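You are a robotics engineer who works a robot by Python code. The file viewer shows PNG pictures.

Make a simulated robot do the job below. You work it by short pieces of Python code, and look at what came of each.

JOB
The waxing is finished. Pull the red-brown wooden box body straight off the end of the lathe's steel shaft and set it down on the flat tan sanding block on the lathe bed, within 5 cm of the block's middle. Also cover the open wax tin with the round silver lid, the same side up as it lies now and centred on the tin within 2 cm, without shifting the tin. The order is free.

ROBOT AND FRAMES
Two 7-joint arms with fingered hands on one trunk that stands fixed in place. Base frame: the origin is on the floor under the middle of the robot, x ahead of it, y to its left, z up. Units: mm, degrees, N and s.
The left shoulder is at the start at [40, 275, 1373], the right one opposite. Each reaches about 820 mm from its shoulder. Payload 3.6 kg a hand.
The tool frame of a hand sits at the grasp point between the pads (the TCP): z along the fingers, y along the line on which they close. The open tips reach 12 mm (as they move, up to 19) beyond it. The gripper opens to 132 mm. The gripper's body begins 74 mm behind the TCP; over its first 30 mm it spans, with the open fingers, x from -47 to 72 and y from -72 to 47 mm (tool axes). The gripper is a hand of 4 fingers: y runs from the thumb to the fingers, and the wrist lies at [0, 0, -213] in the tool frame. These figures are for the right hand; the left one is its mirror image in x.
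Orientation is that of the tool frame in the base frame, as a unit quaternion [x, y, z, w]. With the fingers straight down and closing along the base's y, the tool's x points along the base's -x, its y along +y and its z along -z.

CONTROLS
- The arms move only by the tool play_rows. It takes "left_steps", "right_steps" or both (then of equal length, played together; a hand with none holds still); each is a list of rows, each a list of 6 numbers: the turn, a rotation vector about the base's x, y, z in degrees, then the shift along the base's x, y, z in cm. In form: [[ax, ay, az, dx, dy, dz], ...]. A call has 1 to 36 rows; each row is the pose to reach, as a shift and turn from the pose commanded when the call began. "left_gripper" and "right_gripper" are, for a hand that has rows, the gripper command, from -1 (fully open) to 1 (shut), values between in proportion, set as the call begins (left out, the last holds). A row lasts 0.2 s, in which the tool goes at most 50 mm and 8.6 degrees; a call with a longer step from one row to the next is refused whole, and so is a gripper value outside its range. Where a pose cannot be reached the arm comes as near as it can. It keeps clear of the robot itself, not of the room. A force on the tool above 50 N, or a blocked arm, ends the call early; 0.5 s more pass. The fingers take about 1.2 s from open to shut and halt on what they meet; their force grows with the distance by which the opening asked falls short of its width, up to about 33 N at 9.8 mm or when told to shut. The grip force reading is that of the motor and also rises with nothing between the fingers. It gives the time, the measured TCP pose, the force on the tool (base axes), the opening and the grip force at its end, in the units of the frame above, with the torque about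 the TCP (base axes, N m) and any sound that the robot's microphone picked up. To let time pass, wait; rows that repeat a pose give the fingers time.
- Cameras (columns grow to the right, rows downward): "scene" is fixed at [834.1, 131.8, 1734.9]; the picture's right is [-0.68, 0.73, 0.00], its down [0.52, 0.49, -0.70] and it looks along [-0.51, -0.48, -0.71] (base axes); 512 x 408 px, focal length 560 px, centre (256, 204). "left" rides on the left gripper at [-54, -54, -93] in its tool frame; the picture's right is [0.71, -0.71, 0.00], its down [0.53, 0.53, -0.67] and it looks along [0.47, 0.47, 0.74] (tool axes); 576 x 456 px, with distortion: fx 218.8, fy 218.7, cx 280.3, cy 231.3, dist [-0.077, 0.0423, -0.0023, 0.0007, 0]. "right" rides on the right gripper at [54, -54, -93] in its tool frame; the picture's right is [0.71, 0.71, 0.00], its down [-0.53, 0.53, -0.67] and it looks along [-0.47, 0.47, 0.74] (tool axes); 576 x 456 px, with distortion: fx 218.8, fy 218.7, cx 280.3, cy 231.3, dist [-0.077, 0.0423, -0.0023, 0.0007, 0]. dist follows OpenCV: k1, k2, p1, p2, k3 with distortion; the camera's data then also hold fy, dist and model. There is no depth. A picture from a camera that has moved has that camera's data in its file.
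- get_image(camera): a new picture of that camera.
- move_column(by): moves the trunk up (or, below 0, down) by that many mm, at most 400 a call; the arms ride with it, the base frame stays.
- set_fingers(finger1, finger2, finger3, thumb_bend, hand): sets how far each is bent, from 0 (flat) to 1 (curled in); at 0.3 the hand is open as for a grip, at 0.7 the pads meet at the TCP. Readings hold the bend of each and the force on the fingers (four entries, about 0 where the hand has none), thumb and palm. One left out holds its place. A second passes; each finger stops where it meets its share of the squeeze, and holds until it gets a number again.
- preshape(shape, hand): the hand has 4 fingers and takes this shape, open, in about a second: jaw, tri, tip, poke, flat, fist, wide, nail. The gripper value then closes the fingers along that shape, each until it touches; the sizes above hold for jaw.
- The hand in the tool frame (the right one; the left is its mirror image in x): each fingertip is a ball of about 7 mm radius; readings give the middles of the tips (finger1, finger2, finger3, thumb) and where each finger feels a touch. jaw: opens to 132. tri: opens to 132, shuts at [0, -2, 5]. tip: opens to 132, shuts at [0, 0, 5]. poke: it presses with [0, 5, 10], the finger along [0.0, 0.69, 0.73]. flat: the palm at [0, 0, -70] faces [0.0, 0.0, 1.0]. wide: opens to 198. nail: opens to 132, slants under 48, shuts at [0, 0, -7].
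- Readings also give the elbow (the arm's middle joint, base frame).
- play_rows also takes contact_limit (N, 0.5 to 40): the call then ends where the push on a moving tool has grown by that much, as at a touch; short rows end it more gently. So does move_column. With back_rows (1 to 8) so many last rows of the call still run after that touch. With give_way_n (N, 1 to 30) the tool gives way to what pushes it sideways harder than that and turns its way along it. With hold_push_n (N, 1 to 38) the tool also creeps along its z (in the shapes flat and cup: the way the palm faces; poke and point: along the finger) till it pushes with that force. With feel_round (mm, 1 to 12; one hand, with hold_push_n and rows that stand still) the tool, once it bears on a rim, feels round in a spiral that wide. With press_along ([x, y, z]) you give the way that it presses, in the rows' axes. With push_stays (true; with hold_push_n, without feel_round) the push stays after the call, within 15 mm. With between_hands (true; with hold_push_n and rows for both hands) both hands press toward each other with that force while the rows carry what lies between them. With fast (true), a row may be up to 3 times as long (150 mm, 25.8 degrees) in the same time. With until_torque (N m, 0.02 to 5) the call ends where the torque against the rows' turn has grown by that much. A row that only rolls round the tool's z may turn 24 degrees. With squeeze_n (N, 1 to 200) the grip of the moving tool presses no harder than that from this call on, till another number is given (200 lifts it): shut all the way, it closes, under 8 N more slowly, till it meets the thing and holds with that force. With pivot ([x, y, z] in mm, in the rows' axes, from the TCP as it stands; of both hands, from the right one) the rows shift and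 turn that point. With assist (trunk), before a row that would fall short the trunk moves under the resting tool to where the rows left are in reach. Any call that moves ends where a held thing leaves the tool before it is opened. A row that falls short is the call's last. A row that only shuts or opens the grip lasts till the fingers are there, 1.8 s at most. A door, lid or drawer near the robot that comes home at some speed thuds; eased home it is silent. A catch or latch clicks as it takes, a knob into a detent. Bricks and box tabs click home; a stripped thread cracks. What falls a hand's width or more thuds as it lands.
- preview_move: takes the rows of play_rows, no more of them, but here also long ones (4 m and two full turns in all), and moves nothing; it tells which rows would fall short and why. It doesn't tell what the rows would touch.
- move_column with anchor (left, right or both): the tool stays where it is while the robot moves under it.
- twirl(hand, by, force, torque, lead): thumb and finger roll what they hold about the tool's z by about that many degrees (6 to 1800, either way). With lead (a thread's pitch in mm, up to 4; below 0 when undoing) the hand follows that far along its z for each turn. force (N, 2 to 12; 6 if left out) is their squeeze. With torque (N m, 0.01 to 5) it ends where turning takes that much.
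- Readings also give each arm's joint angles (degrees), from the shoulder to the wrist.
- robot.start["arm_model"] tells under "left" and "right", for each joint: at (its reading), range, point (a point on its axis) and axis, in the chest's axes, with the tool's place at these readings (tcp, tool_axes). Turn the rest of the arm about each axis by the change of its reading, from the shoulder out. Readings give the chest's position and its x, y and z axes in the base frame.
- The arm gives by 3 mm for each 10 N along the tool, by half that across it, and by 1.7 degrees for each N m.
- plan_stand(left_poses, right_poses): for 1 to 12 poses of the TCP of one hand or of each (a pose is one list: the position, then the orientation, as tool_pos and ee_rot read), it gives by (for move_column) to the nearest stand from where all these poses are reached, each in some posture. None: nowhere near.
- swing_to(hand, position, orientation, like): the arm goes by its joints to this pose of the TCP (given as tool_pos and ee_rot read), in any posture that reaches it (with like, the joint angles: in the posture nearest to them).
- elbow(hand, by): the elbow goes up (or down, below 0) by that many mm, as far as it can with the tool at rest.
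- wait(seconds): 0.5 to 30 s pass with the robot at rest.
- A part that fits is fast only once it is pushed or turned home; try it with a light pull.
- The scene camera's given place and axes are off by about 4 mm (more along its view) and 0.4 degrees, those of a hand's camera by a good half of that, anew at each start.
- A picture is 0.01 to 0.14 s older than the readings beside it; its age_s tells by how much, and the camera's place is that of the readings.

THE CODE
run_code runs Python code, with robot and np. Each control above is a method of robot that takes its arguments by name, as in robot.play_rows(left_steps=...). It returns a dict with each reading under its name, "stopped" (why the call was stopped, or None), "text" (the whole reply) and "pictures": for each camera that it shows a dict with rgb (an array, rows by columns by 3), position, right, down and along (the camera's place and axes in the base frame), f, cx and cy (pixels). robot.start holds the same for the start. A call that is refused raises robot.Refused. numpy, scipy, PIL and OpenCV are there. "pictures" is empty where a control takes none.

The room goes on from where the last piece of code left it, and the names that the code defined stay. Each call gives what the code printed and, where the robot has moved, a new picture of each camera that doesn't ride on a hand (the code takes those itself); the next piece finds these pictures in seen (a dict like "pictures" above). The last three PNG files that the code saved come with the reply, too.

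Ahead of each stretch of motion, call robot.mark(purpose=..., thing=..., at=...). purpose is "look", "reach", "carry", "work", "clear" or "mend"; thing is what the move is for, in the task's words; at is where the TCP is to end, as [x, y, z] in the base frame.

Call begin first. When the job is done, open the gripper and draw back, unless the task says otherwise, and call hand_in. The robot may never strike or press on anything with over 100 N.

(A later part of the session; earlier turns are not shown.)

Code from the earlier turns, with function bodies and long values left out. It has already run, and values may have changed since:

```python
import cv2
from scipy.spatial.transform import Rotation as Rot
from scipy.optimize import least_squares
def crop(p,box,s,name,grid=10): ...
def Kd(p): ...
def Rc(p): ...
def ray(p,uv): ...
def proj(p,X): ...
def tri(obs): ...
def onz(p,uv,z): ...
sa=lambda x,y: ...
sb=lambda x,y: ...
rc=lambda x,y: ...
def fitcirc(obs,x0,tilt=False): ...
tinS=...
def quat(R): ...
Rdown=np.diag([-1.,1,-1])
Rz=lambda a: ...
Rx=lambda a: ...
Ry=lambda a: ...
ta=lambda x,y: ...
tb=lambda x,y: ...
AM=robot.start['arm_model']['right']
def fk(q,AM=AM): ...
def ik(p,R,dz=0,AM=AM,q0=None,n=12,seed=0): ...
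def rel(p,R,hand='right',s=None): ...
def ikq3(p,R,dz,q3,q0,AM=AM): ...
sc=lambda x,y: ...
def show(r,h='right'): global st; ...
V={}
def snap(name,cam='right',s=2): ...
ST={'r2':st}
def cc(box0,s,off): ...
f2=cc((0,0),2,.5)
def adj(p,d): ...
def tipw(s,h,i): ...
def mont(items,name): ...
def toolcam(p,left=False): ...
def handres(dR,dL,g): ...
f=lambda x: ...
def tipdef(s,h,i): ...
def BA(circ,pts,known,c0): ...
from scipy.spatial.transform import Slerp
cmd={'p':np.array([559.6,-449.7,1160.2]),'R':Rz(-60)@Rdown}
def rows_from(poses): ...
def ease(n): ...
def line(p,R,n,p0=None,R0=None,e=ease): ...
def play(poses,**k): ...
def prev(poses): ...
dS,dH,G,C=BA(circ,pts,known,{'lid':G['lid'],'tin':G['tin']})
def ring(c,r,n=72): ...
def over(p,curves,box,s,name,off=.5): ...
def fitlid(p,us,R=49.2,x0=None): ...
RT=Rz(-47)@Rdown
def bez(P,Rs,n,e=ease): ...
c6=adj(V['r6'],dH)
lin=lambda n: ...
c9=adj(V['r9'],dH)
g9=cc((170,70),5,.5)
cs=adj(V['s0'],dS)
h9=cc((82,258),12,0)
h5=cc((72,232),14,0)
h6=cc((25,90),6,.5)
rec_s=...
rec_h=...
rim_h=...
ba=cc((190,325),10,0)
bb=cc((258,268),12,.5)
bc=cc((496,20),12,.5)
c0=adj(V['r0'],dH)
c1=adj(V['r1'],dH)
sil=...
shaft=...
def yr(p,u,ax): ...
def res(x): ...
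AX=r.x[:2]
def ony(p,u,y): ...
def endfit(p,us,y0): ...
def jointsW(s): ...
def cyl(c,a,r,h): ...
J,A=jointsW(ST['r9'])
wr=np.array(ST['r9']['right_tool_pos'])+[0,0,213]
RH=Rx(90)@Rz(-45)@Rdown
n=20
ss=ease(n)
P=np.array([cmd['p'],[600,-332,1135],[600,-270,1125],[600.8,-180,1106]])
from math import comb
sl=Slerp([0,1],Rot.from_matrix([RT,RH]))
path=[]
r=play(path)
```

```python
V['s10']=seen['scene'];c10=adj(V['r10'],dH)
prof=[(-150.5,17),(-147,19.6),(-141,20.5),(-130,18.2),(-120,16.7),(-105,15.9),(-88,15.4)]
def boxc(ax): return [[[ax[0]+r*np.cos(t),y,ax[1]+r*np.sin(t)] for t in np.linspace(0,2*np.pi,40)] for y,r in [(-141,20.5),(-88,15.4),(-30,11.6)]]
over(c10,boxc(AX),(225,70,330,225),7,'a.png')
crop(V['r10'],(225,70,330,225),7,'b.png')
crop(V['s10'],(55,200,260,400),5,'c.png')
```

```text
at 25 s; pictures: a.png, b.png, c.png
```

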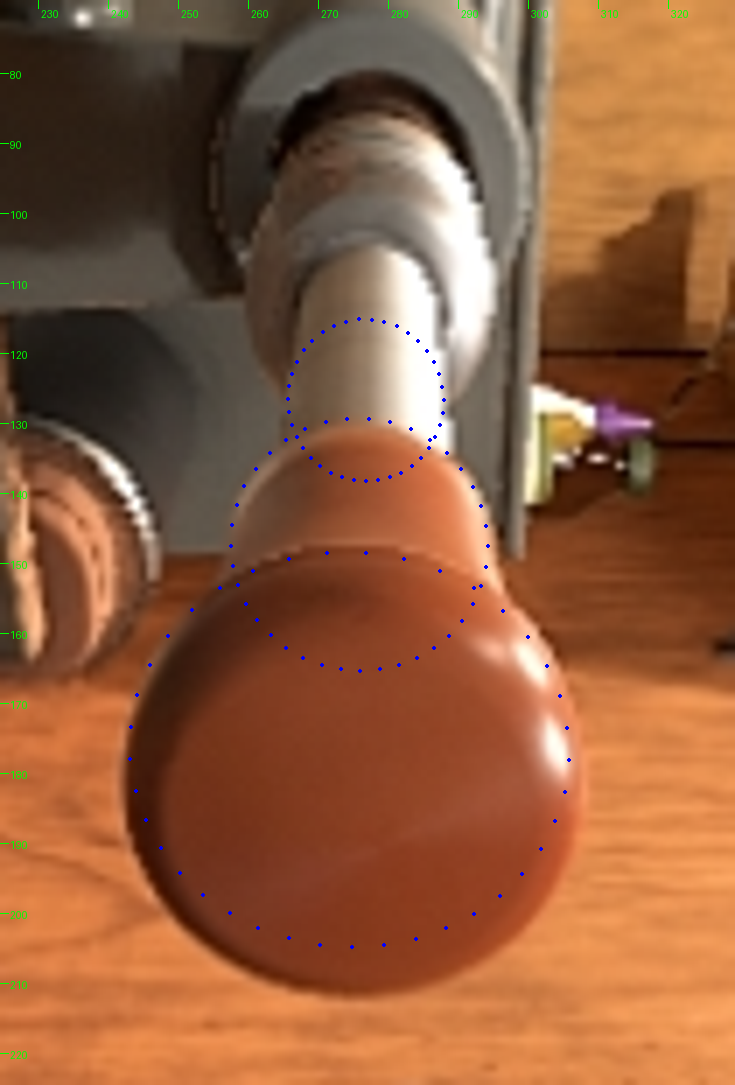

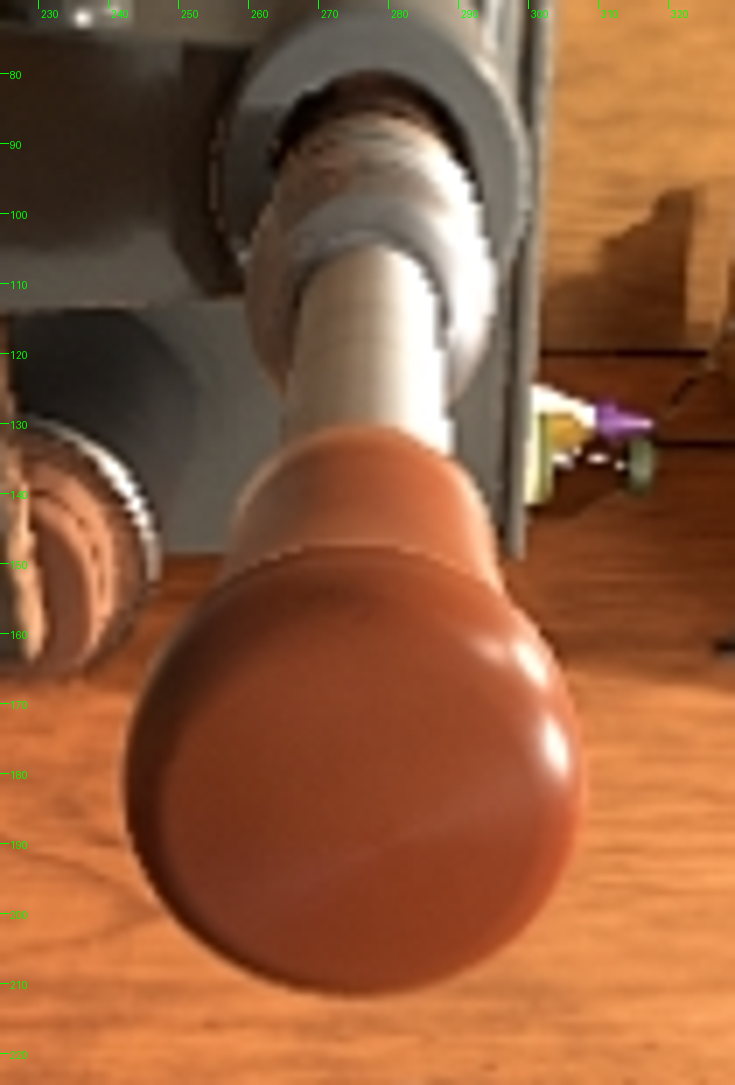

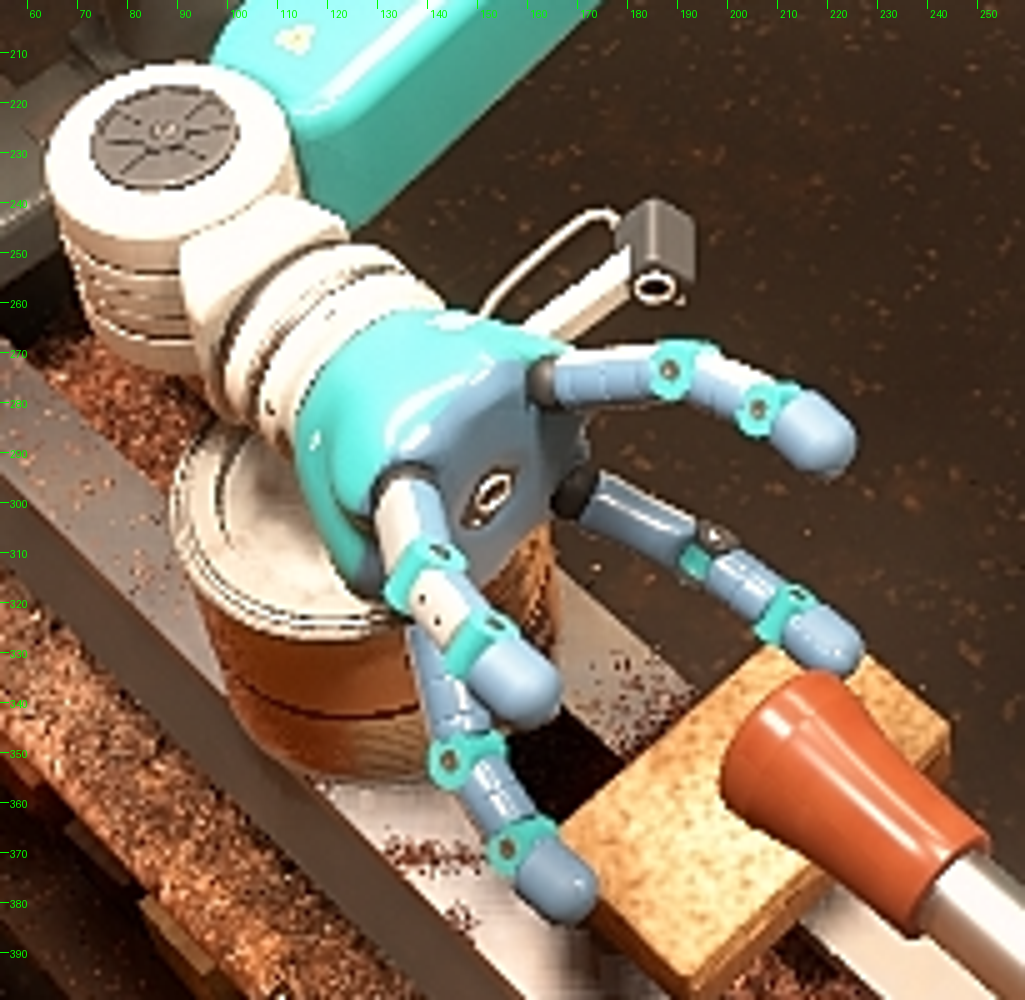

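```python
robot.mark(purpose='reach',thing='red-brown wooden box body',at=[601,-121,1106])
r=play(line([601,-121,1106.5],RH,6),right_gripper=0.0)
if r['stopped'] is None and np.linalg.norm(r['right_contact_force'])<3:
    r=play([(cmd['p'],RH)],right_gripper=1,squeeze_n=22);print(r.get('right_touch'),r.get('right_mean force'))
ST['r11']=r;snap('r11')
```

```text
t 26.9 stopped None
  tool_pos [602.0, -121.9, 1105.4]
  ee_rot [0.271, 0.654, 0.654, -0.267]
  contact_force [0.1, -0.5, 0.1]
  wrist_torque [0.07, 0.0, 0.02]
  finger_gap 65.4
  grasp_force 0.0
  bend [0.51, 0.51, 0.51, 0.5]
  finger forces [0.1, 0.0, 0.0, 0.0, 0.0, 0.0]
  fingertips [[38.5, -0.1, 4.9], [0.5, 38.3, 5.1], [-38.4, -0.2, 4.6], [-0.3, -39.6, 5.3]]
  joint angles [65.4, 39.8, -46.3, 52.7, -24.1, 70.1, 138.3]
  elbow [320.1, -407.1, 1100.6]
  chest [6.7, -0.3, 1168.0] left [418.0, -34.5, 1063.2]
["right joints allow a turn about the tool's z of: [50.0, -320.0]"]
t 28.8 stopped None
  tool_pos [600.8, -120.0, 1105.7]
  ee_rot [0.271, 0.654, 0.654, -0.267]
  contact_force [0.6, 1.2, -0.7]
  wrist_torque [-0.03, -0.01, 0.0]
  finger_gap 31.6
  grasp_force 16.4
  bend [0.61, 0.63, 0.62, 0.6]
  finger forces [6.9, 7.2, 7.7, 0.0, 7.7, 0.0]
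  fingertips [[21.2, 0.0, 5.4], [0.3, 18.6, 4.9], [-19.9, 0.3, 5.3], [0.3, -23.0, 5.3]]
  joint angles [65.4, 39.8, -46.3, 52.7, -24.1, 70.1, 138.3]
  elbow [320.1, -407.1, 1100.6]
  chest [6.9, -0.1, 1168.0] left [418.1, -34.3, 1063.1]
["right joints allow a turn about the tool's z of: [50.0, -320.0]"]
[[16.3, -1.5, 4.1], [0.3, 14.4, 4.0], [-15.7, -0.2, 4.2], [0.1, -19.1, 3.8]] [0.03, 0.07, -0.18]
at 29 s; pictures: scene, r11.png
```

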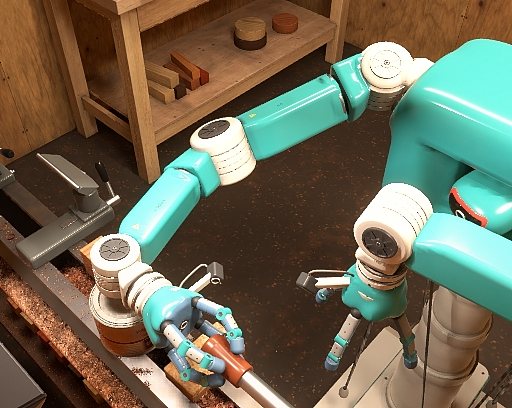

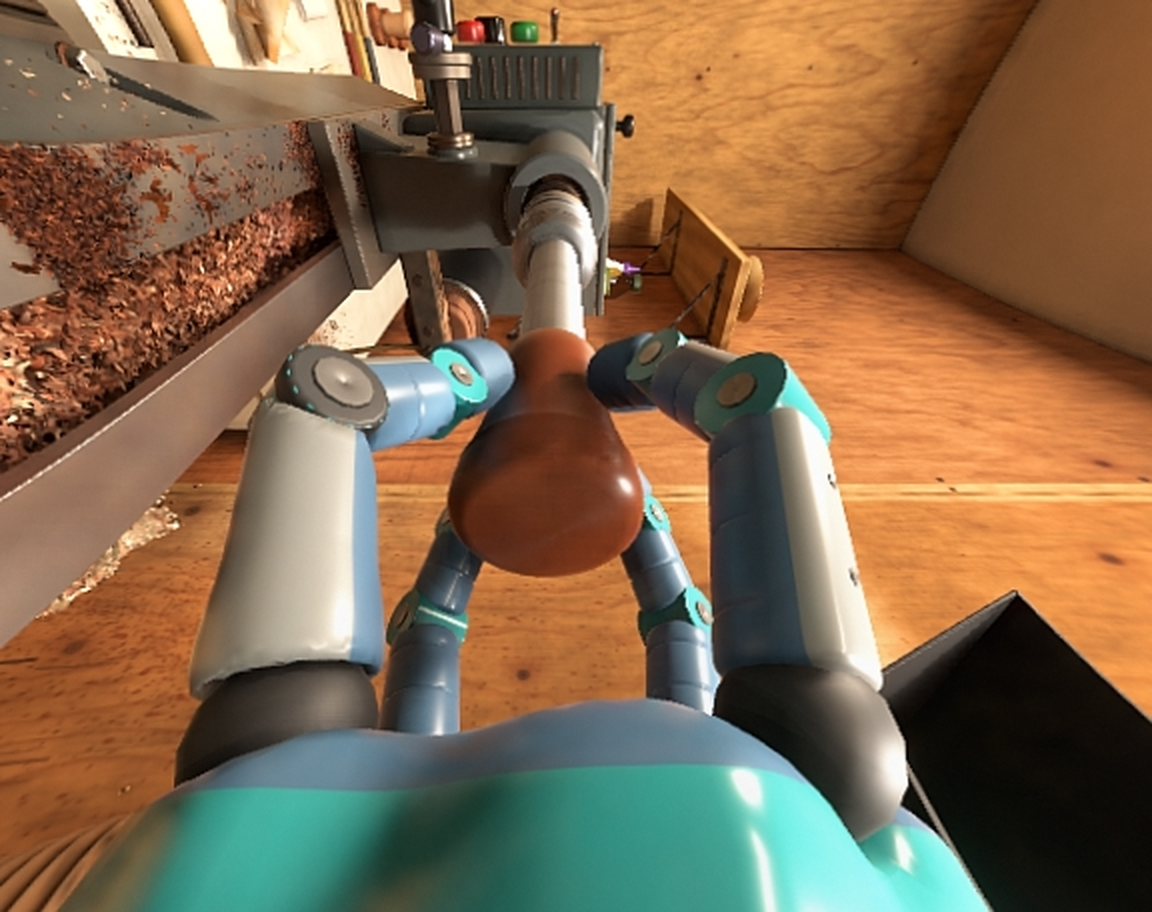

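```python
path=line(cmd['p']+[0,-70,0],RH,16,e=lambda n:.6*lin(n)+.4*ease(n))
prev(path)
robot.mark(purpose='work',thing='red-brown wooden box body',at=[601,-191,1106])
r=play(path,contact_limit=30);print(r.get('right_touch'),r.get('right_mean force'))
ST['r12']=r;snap('r12')
```

```text
every row is in reach
right fingertips at the last pose, as now bent (base frame): [[587.0, -187.0, 1121.0], [615.0, -187.0, 1120.0], [616.0, -187.0, 1092.0], [585.0, -187.0, 1090.0]]
t 32.4 stopped None
  tool_pos [603.3, -192.6, 1106.5]
  ee_rot [0.271, 0.654, 0.654, -0.267]
  contact_force [0.2, 0.0, 0.4]
  wrist_torque [-0.02, -0.01, 0.0]
  finger_gap 31.2
  grasp_force 15.2
  bend [0.62, 0.64, 0.63, 0.6]
  finger forces [14.1, 14.6, 14.8, 0.0, 15.8, 0.0]
  fingertips [[21.3, -0.2, 3.6], [0.1, 18.2, 4.6], [-19.9, 0.3, 5.3], [0.3, -23.0, 5.3]]
  joint angles [64.9, 43.9, -45.2, 46.0, -22.3, 80.2, 136.6]
  elbow [312.0, -426.6, 1113.4]
  chest [6.7, -0.4, 1168.0] left [418.0, -34.5, 1063.1]
["right joints allow a turn about the tool's z of: [40.0, -320.0]", 'heard: pop']
[[16.9, -0.3, 4.1], [0.1, 13.8, 3.4], [-16.6, -0.1, 3.5], [0.5, -19.4, 3.9]] None
at 32 s; pictures: scene, r12.png
```

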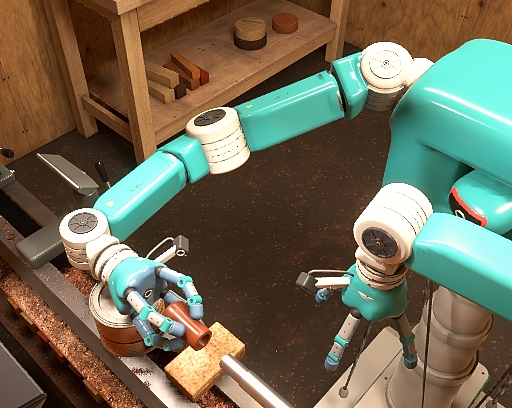

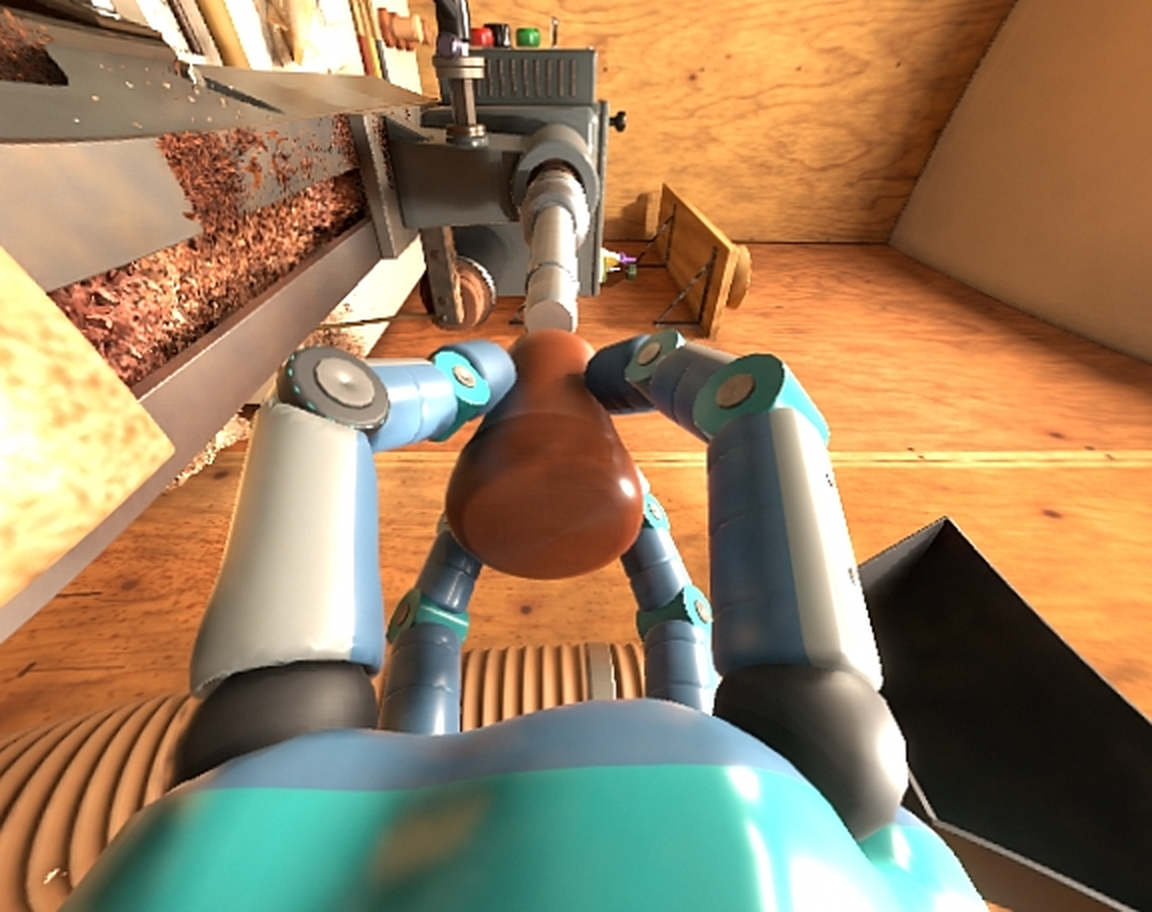

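```python
V['s12']=seen['scene'];c12=adj(V['r12'],dH)
print('shaft end',tri([(cs,np.array([227.,362])),(c12,f2(550,322))]))
B=np.mean([G[k] for k in 'ABCD'],0);print('block',B)
c7=adj(V['r6'],dH);print([onz(c7,f2(*q),B[2]).round(1) for q in [(872,75),(1115,32),(900,378)]])
RB=Rz(-30)@Rdown
off=RB@np.array([0.3,-2.4,0]);tgt=np.array([B[0],B[1],0])-off*[1,1,0];print(tgt)
n=20;P=np.array([cmd['p'],[592,-203,1108],[tgt[0],tgt[1],1100],[tgt[0],tgt[1],1022]]);sl=Slerp([0,1],Rot.from_matrix([RH,RB]));path=[]
for k,s in enumerate(ease(n)):
    u=np.clip((k+1)/n/.85,0,1);u=.35*u+.65*(.5-.5*np.cos(np.pi*u))
    path.append((sum(comb(3,i)*s**i*(1-s)**(3-i)*P[i] for i in range(4)),sl(min(u,1)).as_matrix()))
def handpts(p,R,kn=50):
    o=[(np.array([kn*np.cos(a),kn*np.sin(a),-40]),10) for a in np.arange(4)*np.pi/2]
    o+=[(np.array([40*np.cos(a),40*np.sin(a),z]),8) for a in np.arange(16)*np.pi/8 for z in(-80,-105)]
    o+=[(np.array([0,0,z]),r_) for z,r_ in [(-140,36),(-175,42),(-213,46),(20,20),(-20,23)]]+[(np.array([54,-54,-98]),24)]
    return [(p+R@q,r_) for q,r_ in o]
def clear(p,R,kn=50):
    a=b=1e9
    for X,r_ in handpts(p,R,kn):
        a=min(a,np.hypot(max(np.hypot(X[0]-602,X[1]+333.5)-55,0),max(X[2]-1039,0))-r_)
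        b=min(b,np.hypot(max(np.hypot(X[0]-601,X[2]-1106)-12,0),max(-130-X[1],0))-r_)
    return round(a),round(b)
for p,R in path: print(p.round(),round(np.degrees(np.arccos(-R[2,2]))),clear(p,R))
prev(path+[([tgt[0],tgt[1],1005],RB)])
```

```text
shaft end (array([ 601.64113842, -119.07758072, 1105.86219441]), [array([-0.8,  0.4]), array([ 0.2, -1.4])])
block [ 569.1268424  -200.58880509  976.6721171 ]
[array([ 515.8, -230.3,  976.7]), array([ 515.5, -169.2,  976.7]), array([ 624.6, -168.4,  976.7])]
[ 570.58665002 -198.66034412    0.        ]
[ 601. -191. 1107.] 88 (23, 21)
[ 600. -192. 1107.] 84 (28, 22)
[ 599. -193. 1107.] 80 (34, 23)
[ 598. -194. 1107.] 75 (42, 25)
[ 596. -195. 1106.] 69 (50, 27)
[ 594. -197. 1106.] 63 (53, 29)
[ 592. -198. 1104.] 56 (56, 31)
[ 589. -198. 1102.] 49 (60, 34)
[ 586. -199. 1099.] 41 (63, 38)
[ 582. -199. 1094.] 34 (65, 42)
[ 579. -199. 1088.] 27 (66, 46)
[ 577. -199. 1080.] 21 (66, 36)
[ 575. -199. 1071.] 15 (65, 29)
[ 573. -199. 1062.] 10 (62, 24)
[ 572. -199. 1052.] 6 (59, 20)
[ 571. -199. 1042.] 2 (56, 19)
[ 571. -199. 1034.] 0 (53, 23)
[ 571. -199. 1028.] 0 (50, 24)
[ 571. -199. 1023.] 0 (48, 24)
[ 571. -199. 1022.] 0 (47, 24)
every row is in reach
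right fingertips at the last pose, as now bent (base frame): [[553.0, -189.0, 1001.0], [580.0, -184.0, 1001.0], [589.0, -209.0, 1000.0], [560.0, -219.0, 1000.0]]
at 32 s; pictures: scene
```

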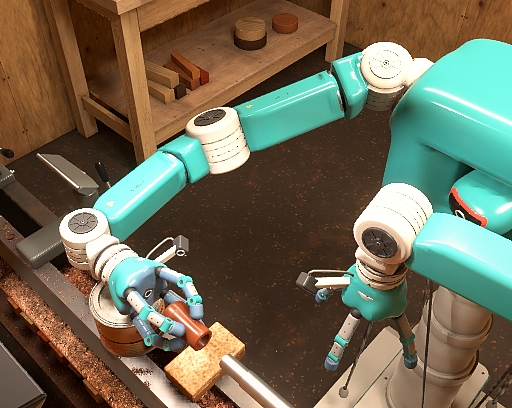

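```python
robot.mark(purpose='carry',thing='red-brown wooden box body',at=[570.5,-199,1009])
r=play(path);print(r.get('right_touch'))
ST['r13']=r;snap('r13');V['s13']=robot.get_image(camera='scene')['pictures']['scene']
crop(V['s13'],(140,270,290,408),7,'a.png')
```

```text
t 36.9 stopped None
  tool_pos [572.1, -201.3, 1021.7]
  ee_rot [0.259, 0.966, 0.001, 0.002]
  contact_force [-0.2, 0.7, 0.0]
  wrist_torque [0.01, 0.01, -0.02]
  finger_gap 31.8
  grasp_force 15.3
  bend [0.62, 0.64, 0.63, 0.6]
  finger forces [13.7, 14.3, 13.7, 0.0, 15.9, 0.0]
  fingertips [[21.3, -0.2, 3.6], [0.1, 18.2, 4.6], [-19.9, 0.3, 5.3], [0.3, -23.0, 5.3]]
  joint angles [95.7, 43.4, -85.0, 67.4, -76.4, 86.1, 162.4]
  elbow [336.0, -374.2, 1247.7]
  chest [6.8, -0.3, 1168.0] left [418.0, -34.4, 1063.1]
["right joints allow a turn about the tool's z of: [10.0, -330.0]"]
[[16.6, 1.1, 4.0], [0.8, 14.0, 4.3], [-15.9, -0.5, 3.5], [-0.3, -19.3, 4.1]]
at 37 s; pictures: scene, r13.png, a.png
```

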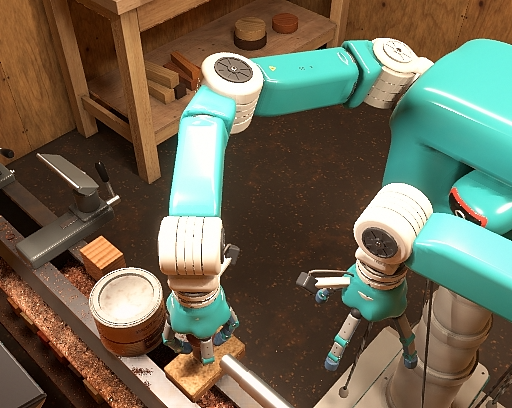

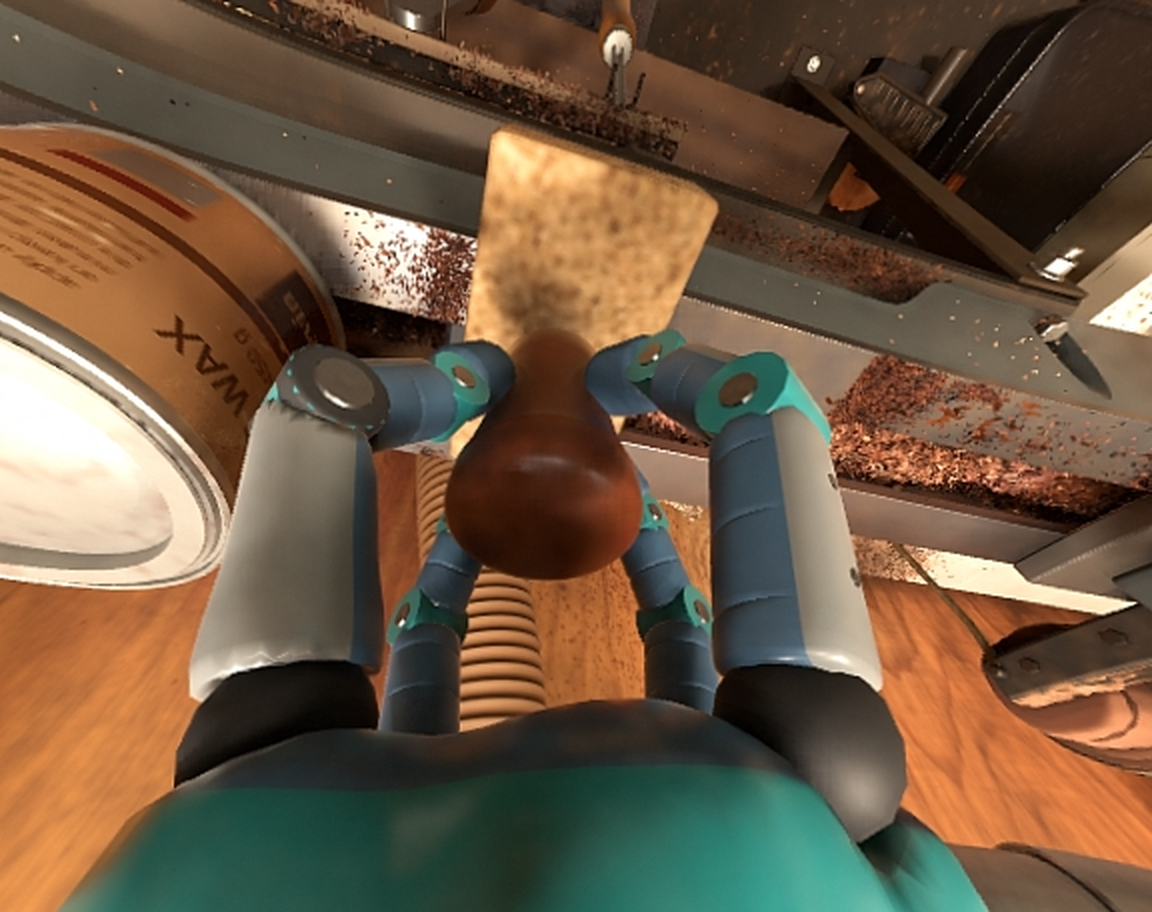

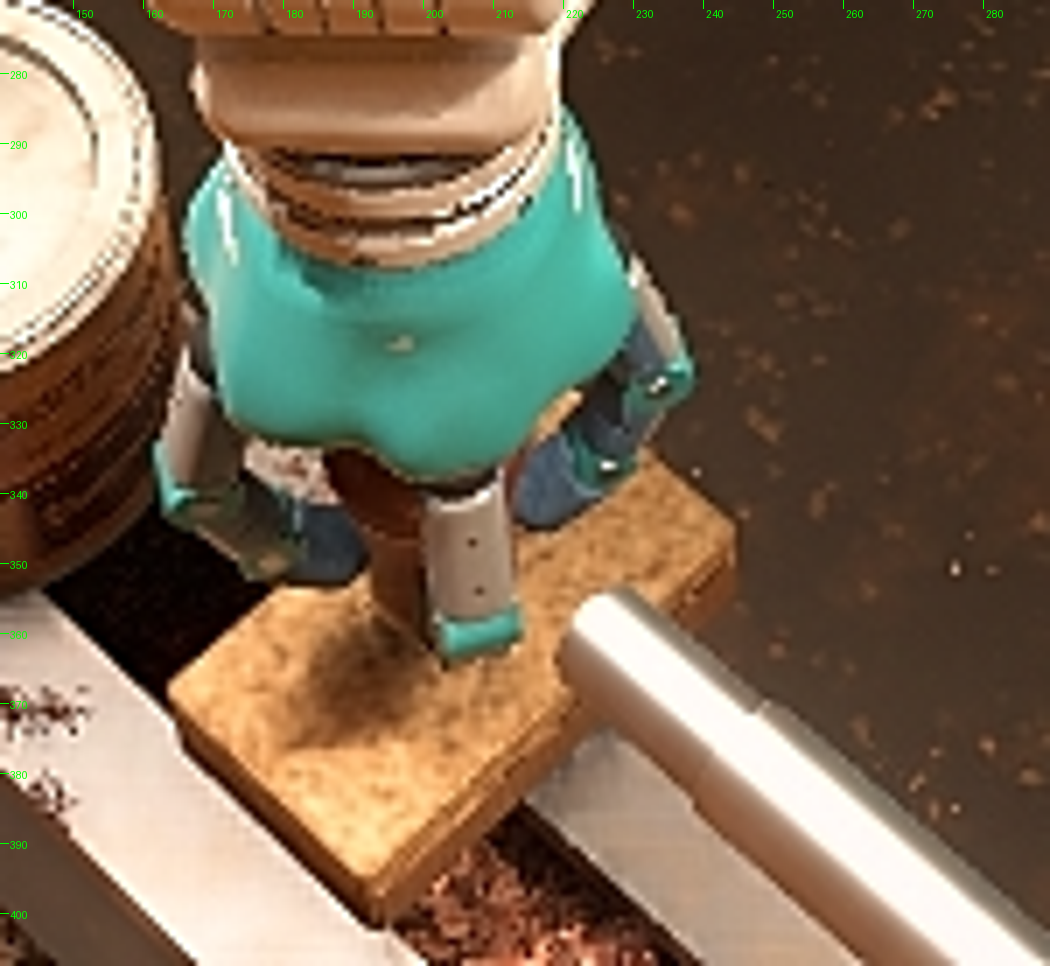

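```python
robot.mark(purpose='carry',thing='red-brown wooden box body',at=[570.5,-199,1009])
x,y=cmd['p'][:2]
r=play([([x,y,z],RB) for z in (1019,1015.5,1013,1011.5,1010.2,1009,1008,1007,1006,1005,1004)],contact_limit=2.5);print(r.get('right_touch'))
ST['r14']=r;snap('r14')
```

```text
t 38.7 stopped stopped in row 7 (right hand): the force on the tool changed by as much as was asked; the commanded pose now lies on the row's line, as far along as the tool got
  tool_pos [570.7, -199.2, 1010.8]
  ee_rot [0.259, 0.966, 0.0, 0.003]
  contact_force [-0.4, 0.1, 1.9]
  wrist_torque [-0.01, 0.01, 0.01]
  finger_gap 31.8
  grasp_force 19.5
  bend [0.62, 0.64, 0.63, 0.6]
  finger forces [16.3, 16.9, 17.1, 0.0, 20.0, 0.0]
  fingertips [[21.3, -0.2, 3.6], [0.1, 18.2, 4.6], [-19.2, -0.3, 4.5], [-0.3, -22.7, 4.5]]
  joint angles [94.9, 43.3, -85.3, 68.1, -76.9, 85.2, 162.9]
  elbow [337.4, -373.7, 1242.2]
  chest [6.6, -0.3, 1168.0] left [417.9, -34.4, 1063.1]
["right joints allow a turn about the tool's z of: [10.0, -330.0]", "stopped in row 7 (right hand): the force on the tool changed by as much as was asked; the commanded pose now lies on the row's line, as far along as the tool got"]
[[17.6, -0.3, 4.2], [0.7, 14.3, 3.9], [-15.8, 0.6, 3.7], [-0.1, -19.4, 3.4]]
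at 39 s; pictures: scene, r14.png
```

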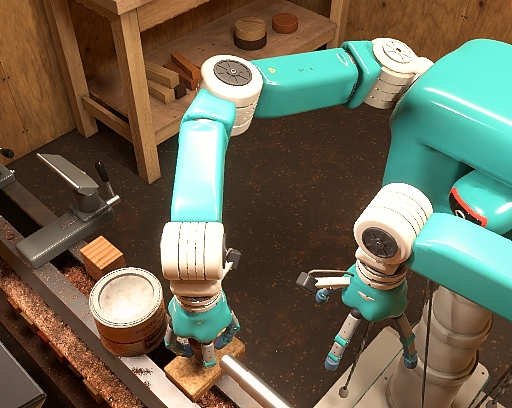

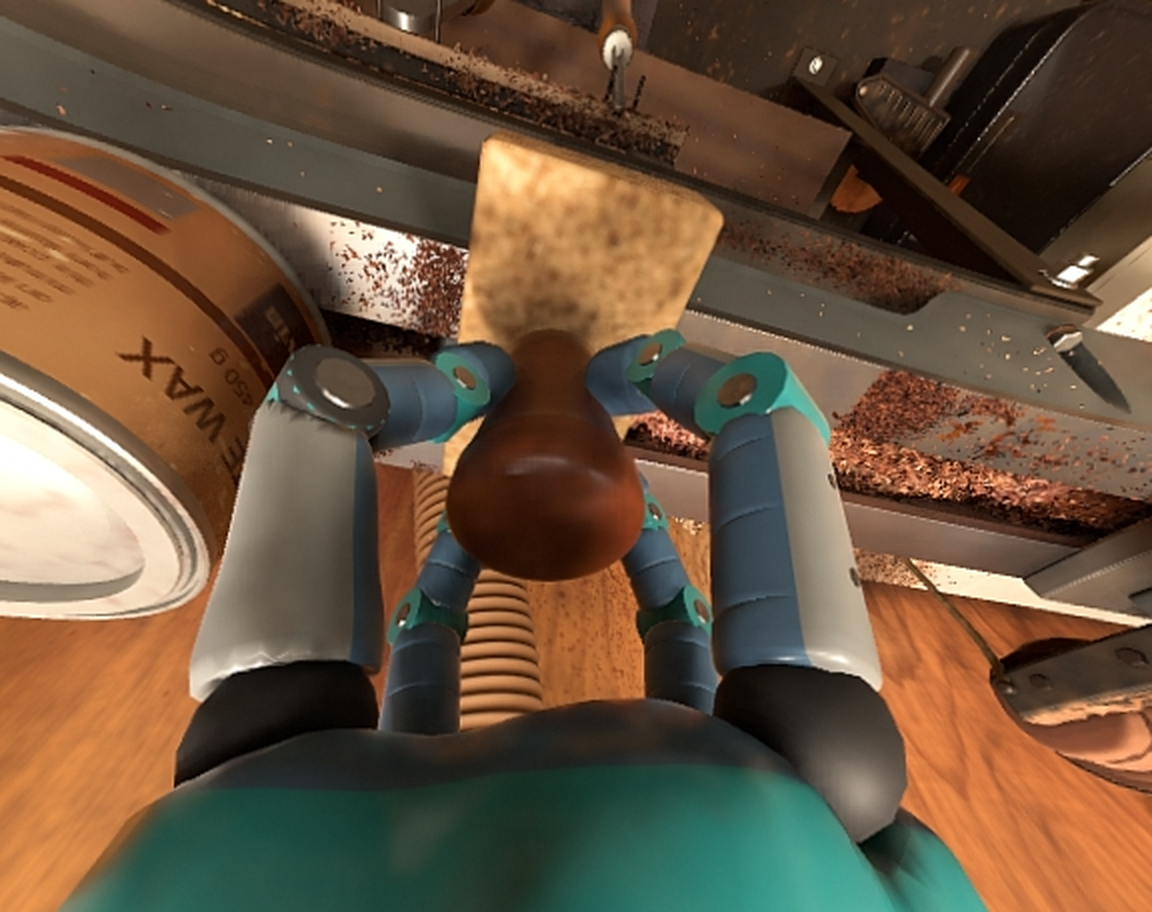

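```python
robot.mark(purpose='clear',thing='red-brown wooden box body',at=[525,-245,1160])
r=play([(cmd['p'],cmd['R'])],right_gripper=-0.1)
snap('r15')
if r['right_finger_gap']>62 and max(r['right_finger forces'])<1:
    p0=cmd['p']
    path=bez([p0,p0+[0,0,50],p0+[0,0,95],p0+[-10,-12,130],[525,-245,1160]],[cmd['R'],RB],11)
    print([(p.round().tolist(),clear(p,R,58)) for p,R in path])
    r=play(path)
ST['r16']=r;snap('r16');V['s16']=robot.get_image(camera='scene')['pictures']['scene']
crop(V['s16'],(70,230,290,408),5,'a.png')
```

```text
t 40.0 stopped None
  tool_pos [570.7, -199.3, 1010.3]
  ee_rot [0.259, 0.966, 0.001, 0.002]
  contact_force [0.2, -1.1, -1.0]
  wrist_torque [-0.02, -0.01, 0.0]
  finger_gap 71.5
  grasp_force 0.0
  bend [0.49, 0.49, 0.49, 0.48]
  finger forces [0.0, 0.1, 0.0, 0.0, 0.0, 0.0]
  fingertips [[41.5, 0.0, 4.6], [-0.1, 42.1, 5.2], [-41.5, 0.0, 5.0], [-0.6, -43.4, 5.3]]
  joint angles [94.9, 43.3, -85.3, 68.1, -76.9, 85.1, 162.9]
  elbow [337.4, -373.7, 1242.2]
  chest [6.7, -0.3, 1168.0] left [418.0, -34.5, 1063.2]
["right joints allow a turn about the tool's z of: [10.0, -330.0]"]
[([571.0, -199.0, 1015.0], (41, 25)), ([571.0, -199.0, 1026.0], (46, 23)), ([570.0, -199.0, 1044.0], (56, 11)), ([570.0, -200.0, 1066.0], (62, 10)), ([567.0, -203.0, 1089.0], (66, 16)), ([563.0, -208.0, 1111.0], (73, 34)), ([555.0, -216.0, 1130.0], (81, 55)), ([545.0, -225.0, 1144.0], (88, 74)), ([535.0, -235.0, 1153.0], (94, 89)), ([528.0, -242.0, 1158.0], (97, 100)), ([525.0, -245.0, 1160.0], (99, 103))]
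t 42.5 stopped None
  tool_pos [525.2, -244.7, 1161.4]
  ee_rot [0.259, 0.966, 0.003, -0.001]
  contact_force [0.2, 0.1, -0.3]
  wrist_torque [0.01, 0.01, 0.01]
  finger_gap 71.9
  grasp_force 0.1
  bend [0.48, 0.48, 0.48, 0.48]
  finger forces [0.0, 0.1, 0.1, 0.0, 0.1, 0.0]
  fingertips [[41.5, 0.0, 4.6], [-0.1, 42.1, 5.2], [-41.5, 0.0, 5.0], [-0.6, -43.4, 5.3]]
  joint angles [106.5, 55.6, -80.2, 74.1, -69.3, 100.1, 162.3]
  elbow [297.6, -414.6, 1313.8]
  chest [6.7, -0.3, 1168.0] left [418.0, -34.4, 1063.1]
["right joints allow a turn about the tool's z of: [10.0, -330.0]"]
at 43 s; pictures: scene, r15.png, r16.png, a.png
```

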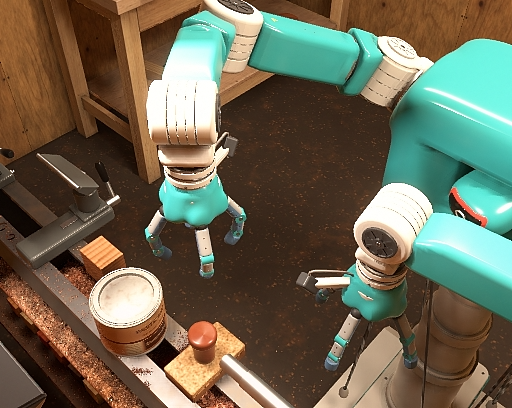

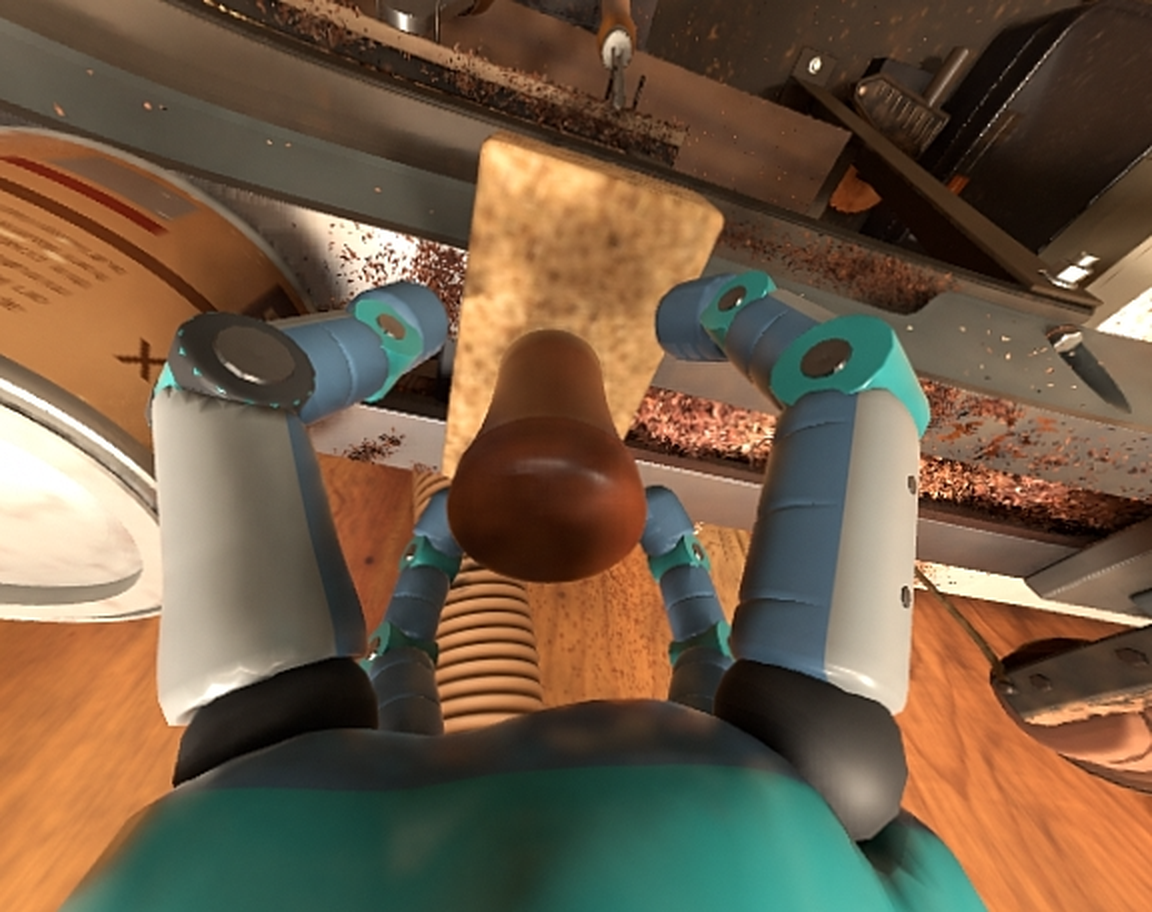

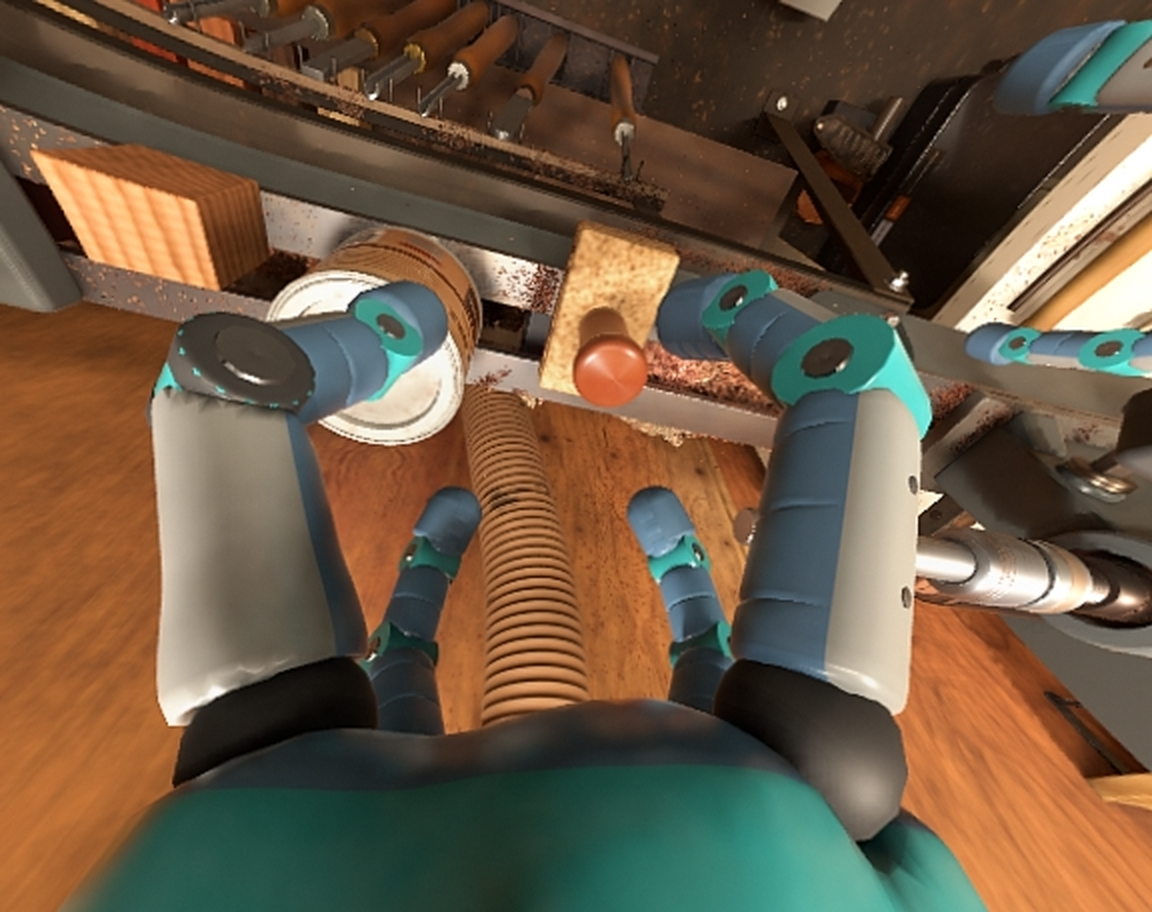

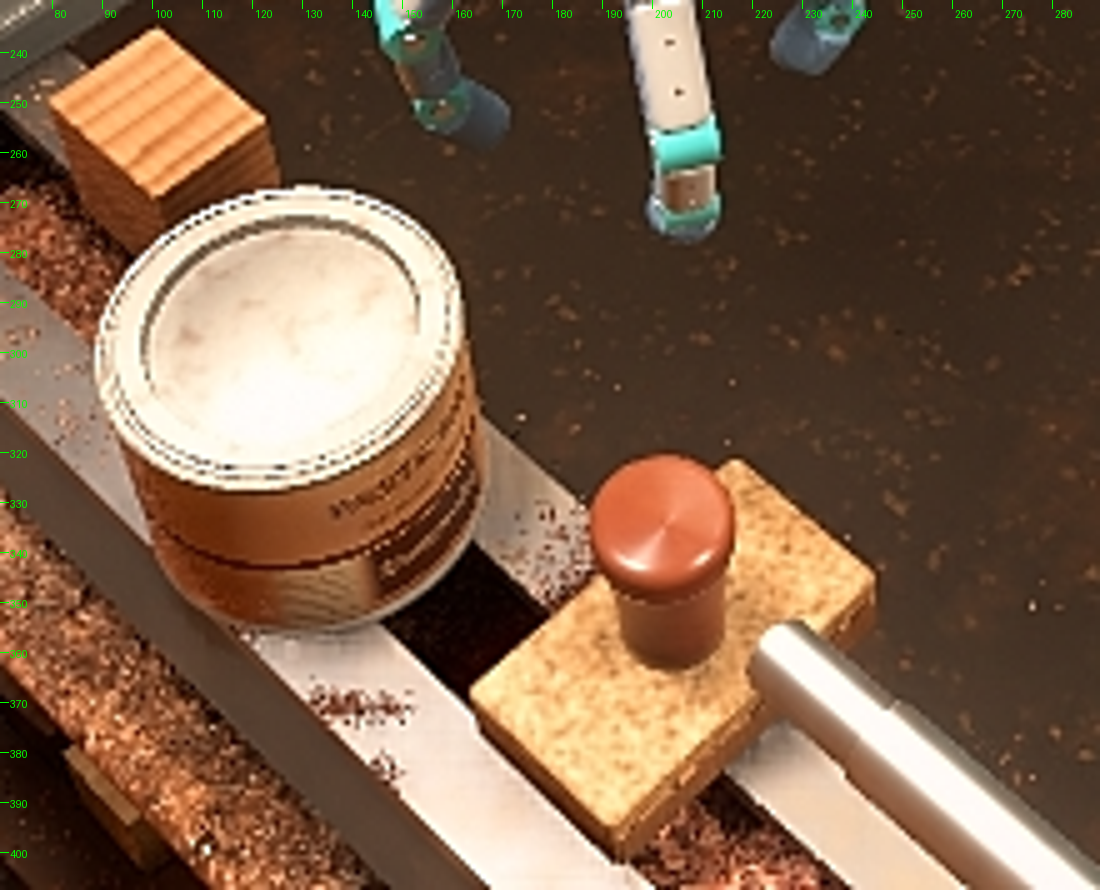

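```python
c16=adj(V['r16'],dH);k=cc((70,230),5,0)
X,e=tri([(cs,k(662,522)),(c16,f2(611,371))]);print('box top',X.round(1),e,'off block middle',np.linalg.norm((X-B)[:2]).round(1))
print('block corners now',[(onz(cs,k(*q),B[2])-G[n])[:2].round(1) for n,q in zip('ABCD',[(735,460),(876,577),(614,828),(470,693)])])
def shift(box):
    g=lambda p:cv2.cvtColor(p['rgb'][box[1]:box[3],box[0]:box[2]],cv2.COLOR_RGB2GRAY).astype(np.float32)
    return np.round(cv2.phaseCorrelate(g(V['s0']),g(V['s16']))[0],2)
print('tin label shift px',shift((105,328,165,356)),'tool rest',shift((30,150,120,222)))
```

```text
box top [ 568.5 -202.2 1036.2] [array([ 0.1, -0. ]), array([-0.1,  0. ])] off block middle 1.7
block corners now [array([0.6, 0.7]), array([0.6, 0.6]), array([-0.7,  0.9]), array([ 0.8, -0.1])]
tin label shift px [-0.01  0.04] tool rest [-0.02  0.  ]
at 43 s; pictures: none, as the robot has not moved
```

Request:
hand_in()

```text
Handed in.
```

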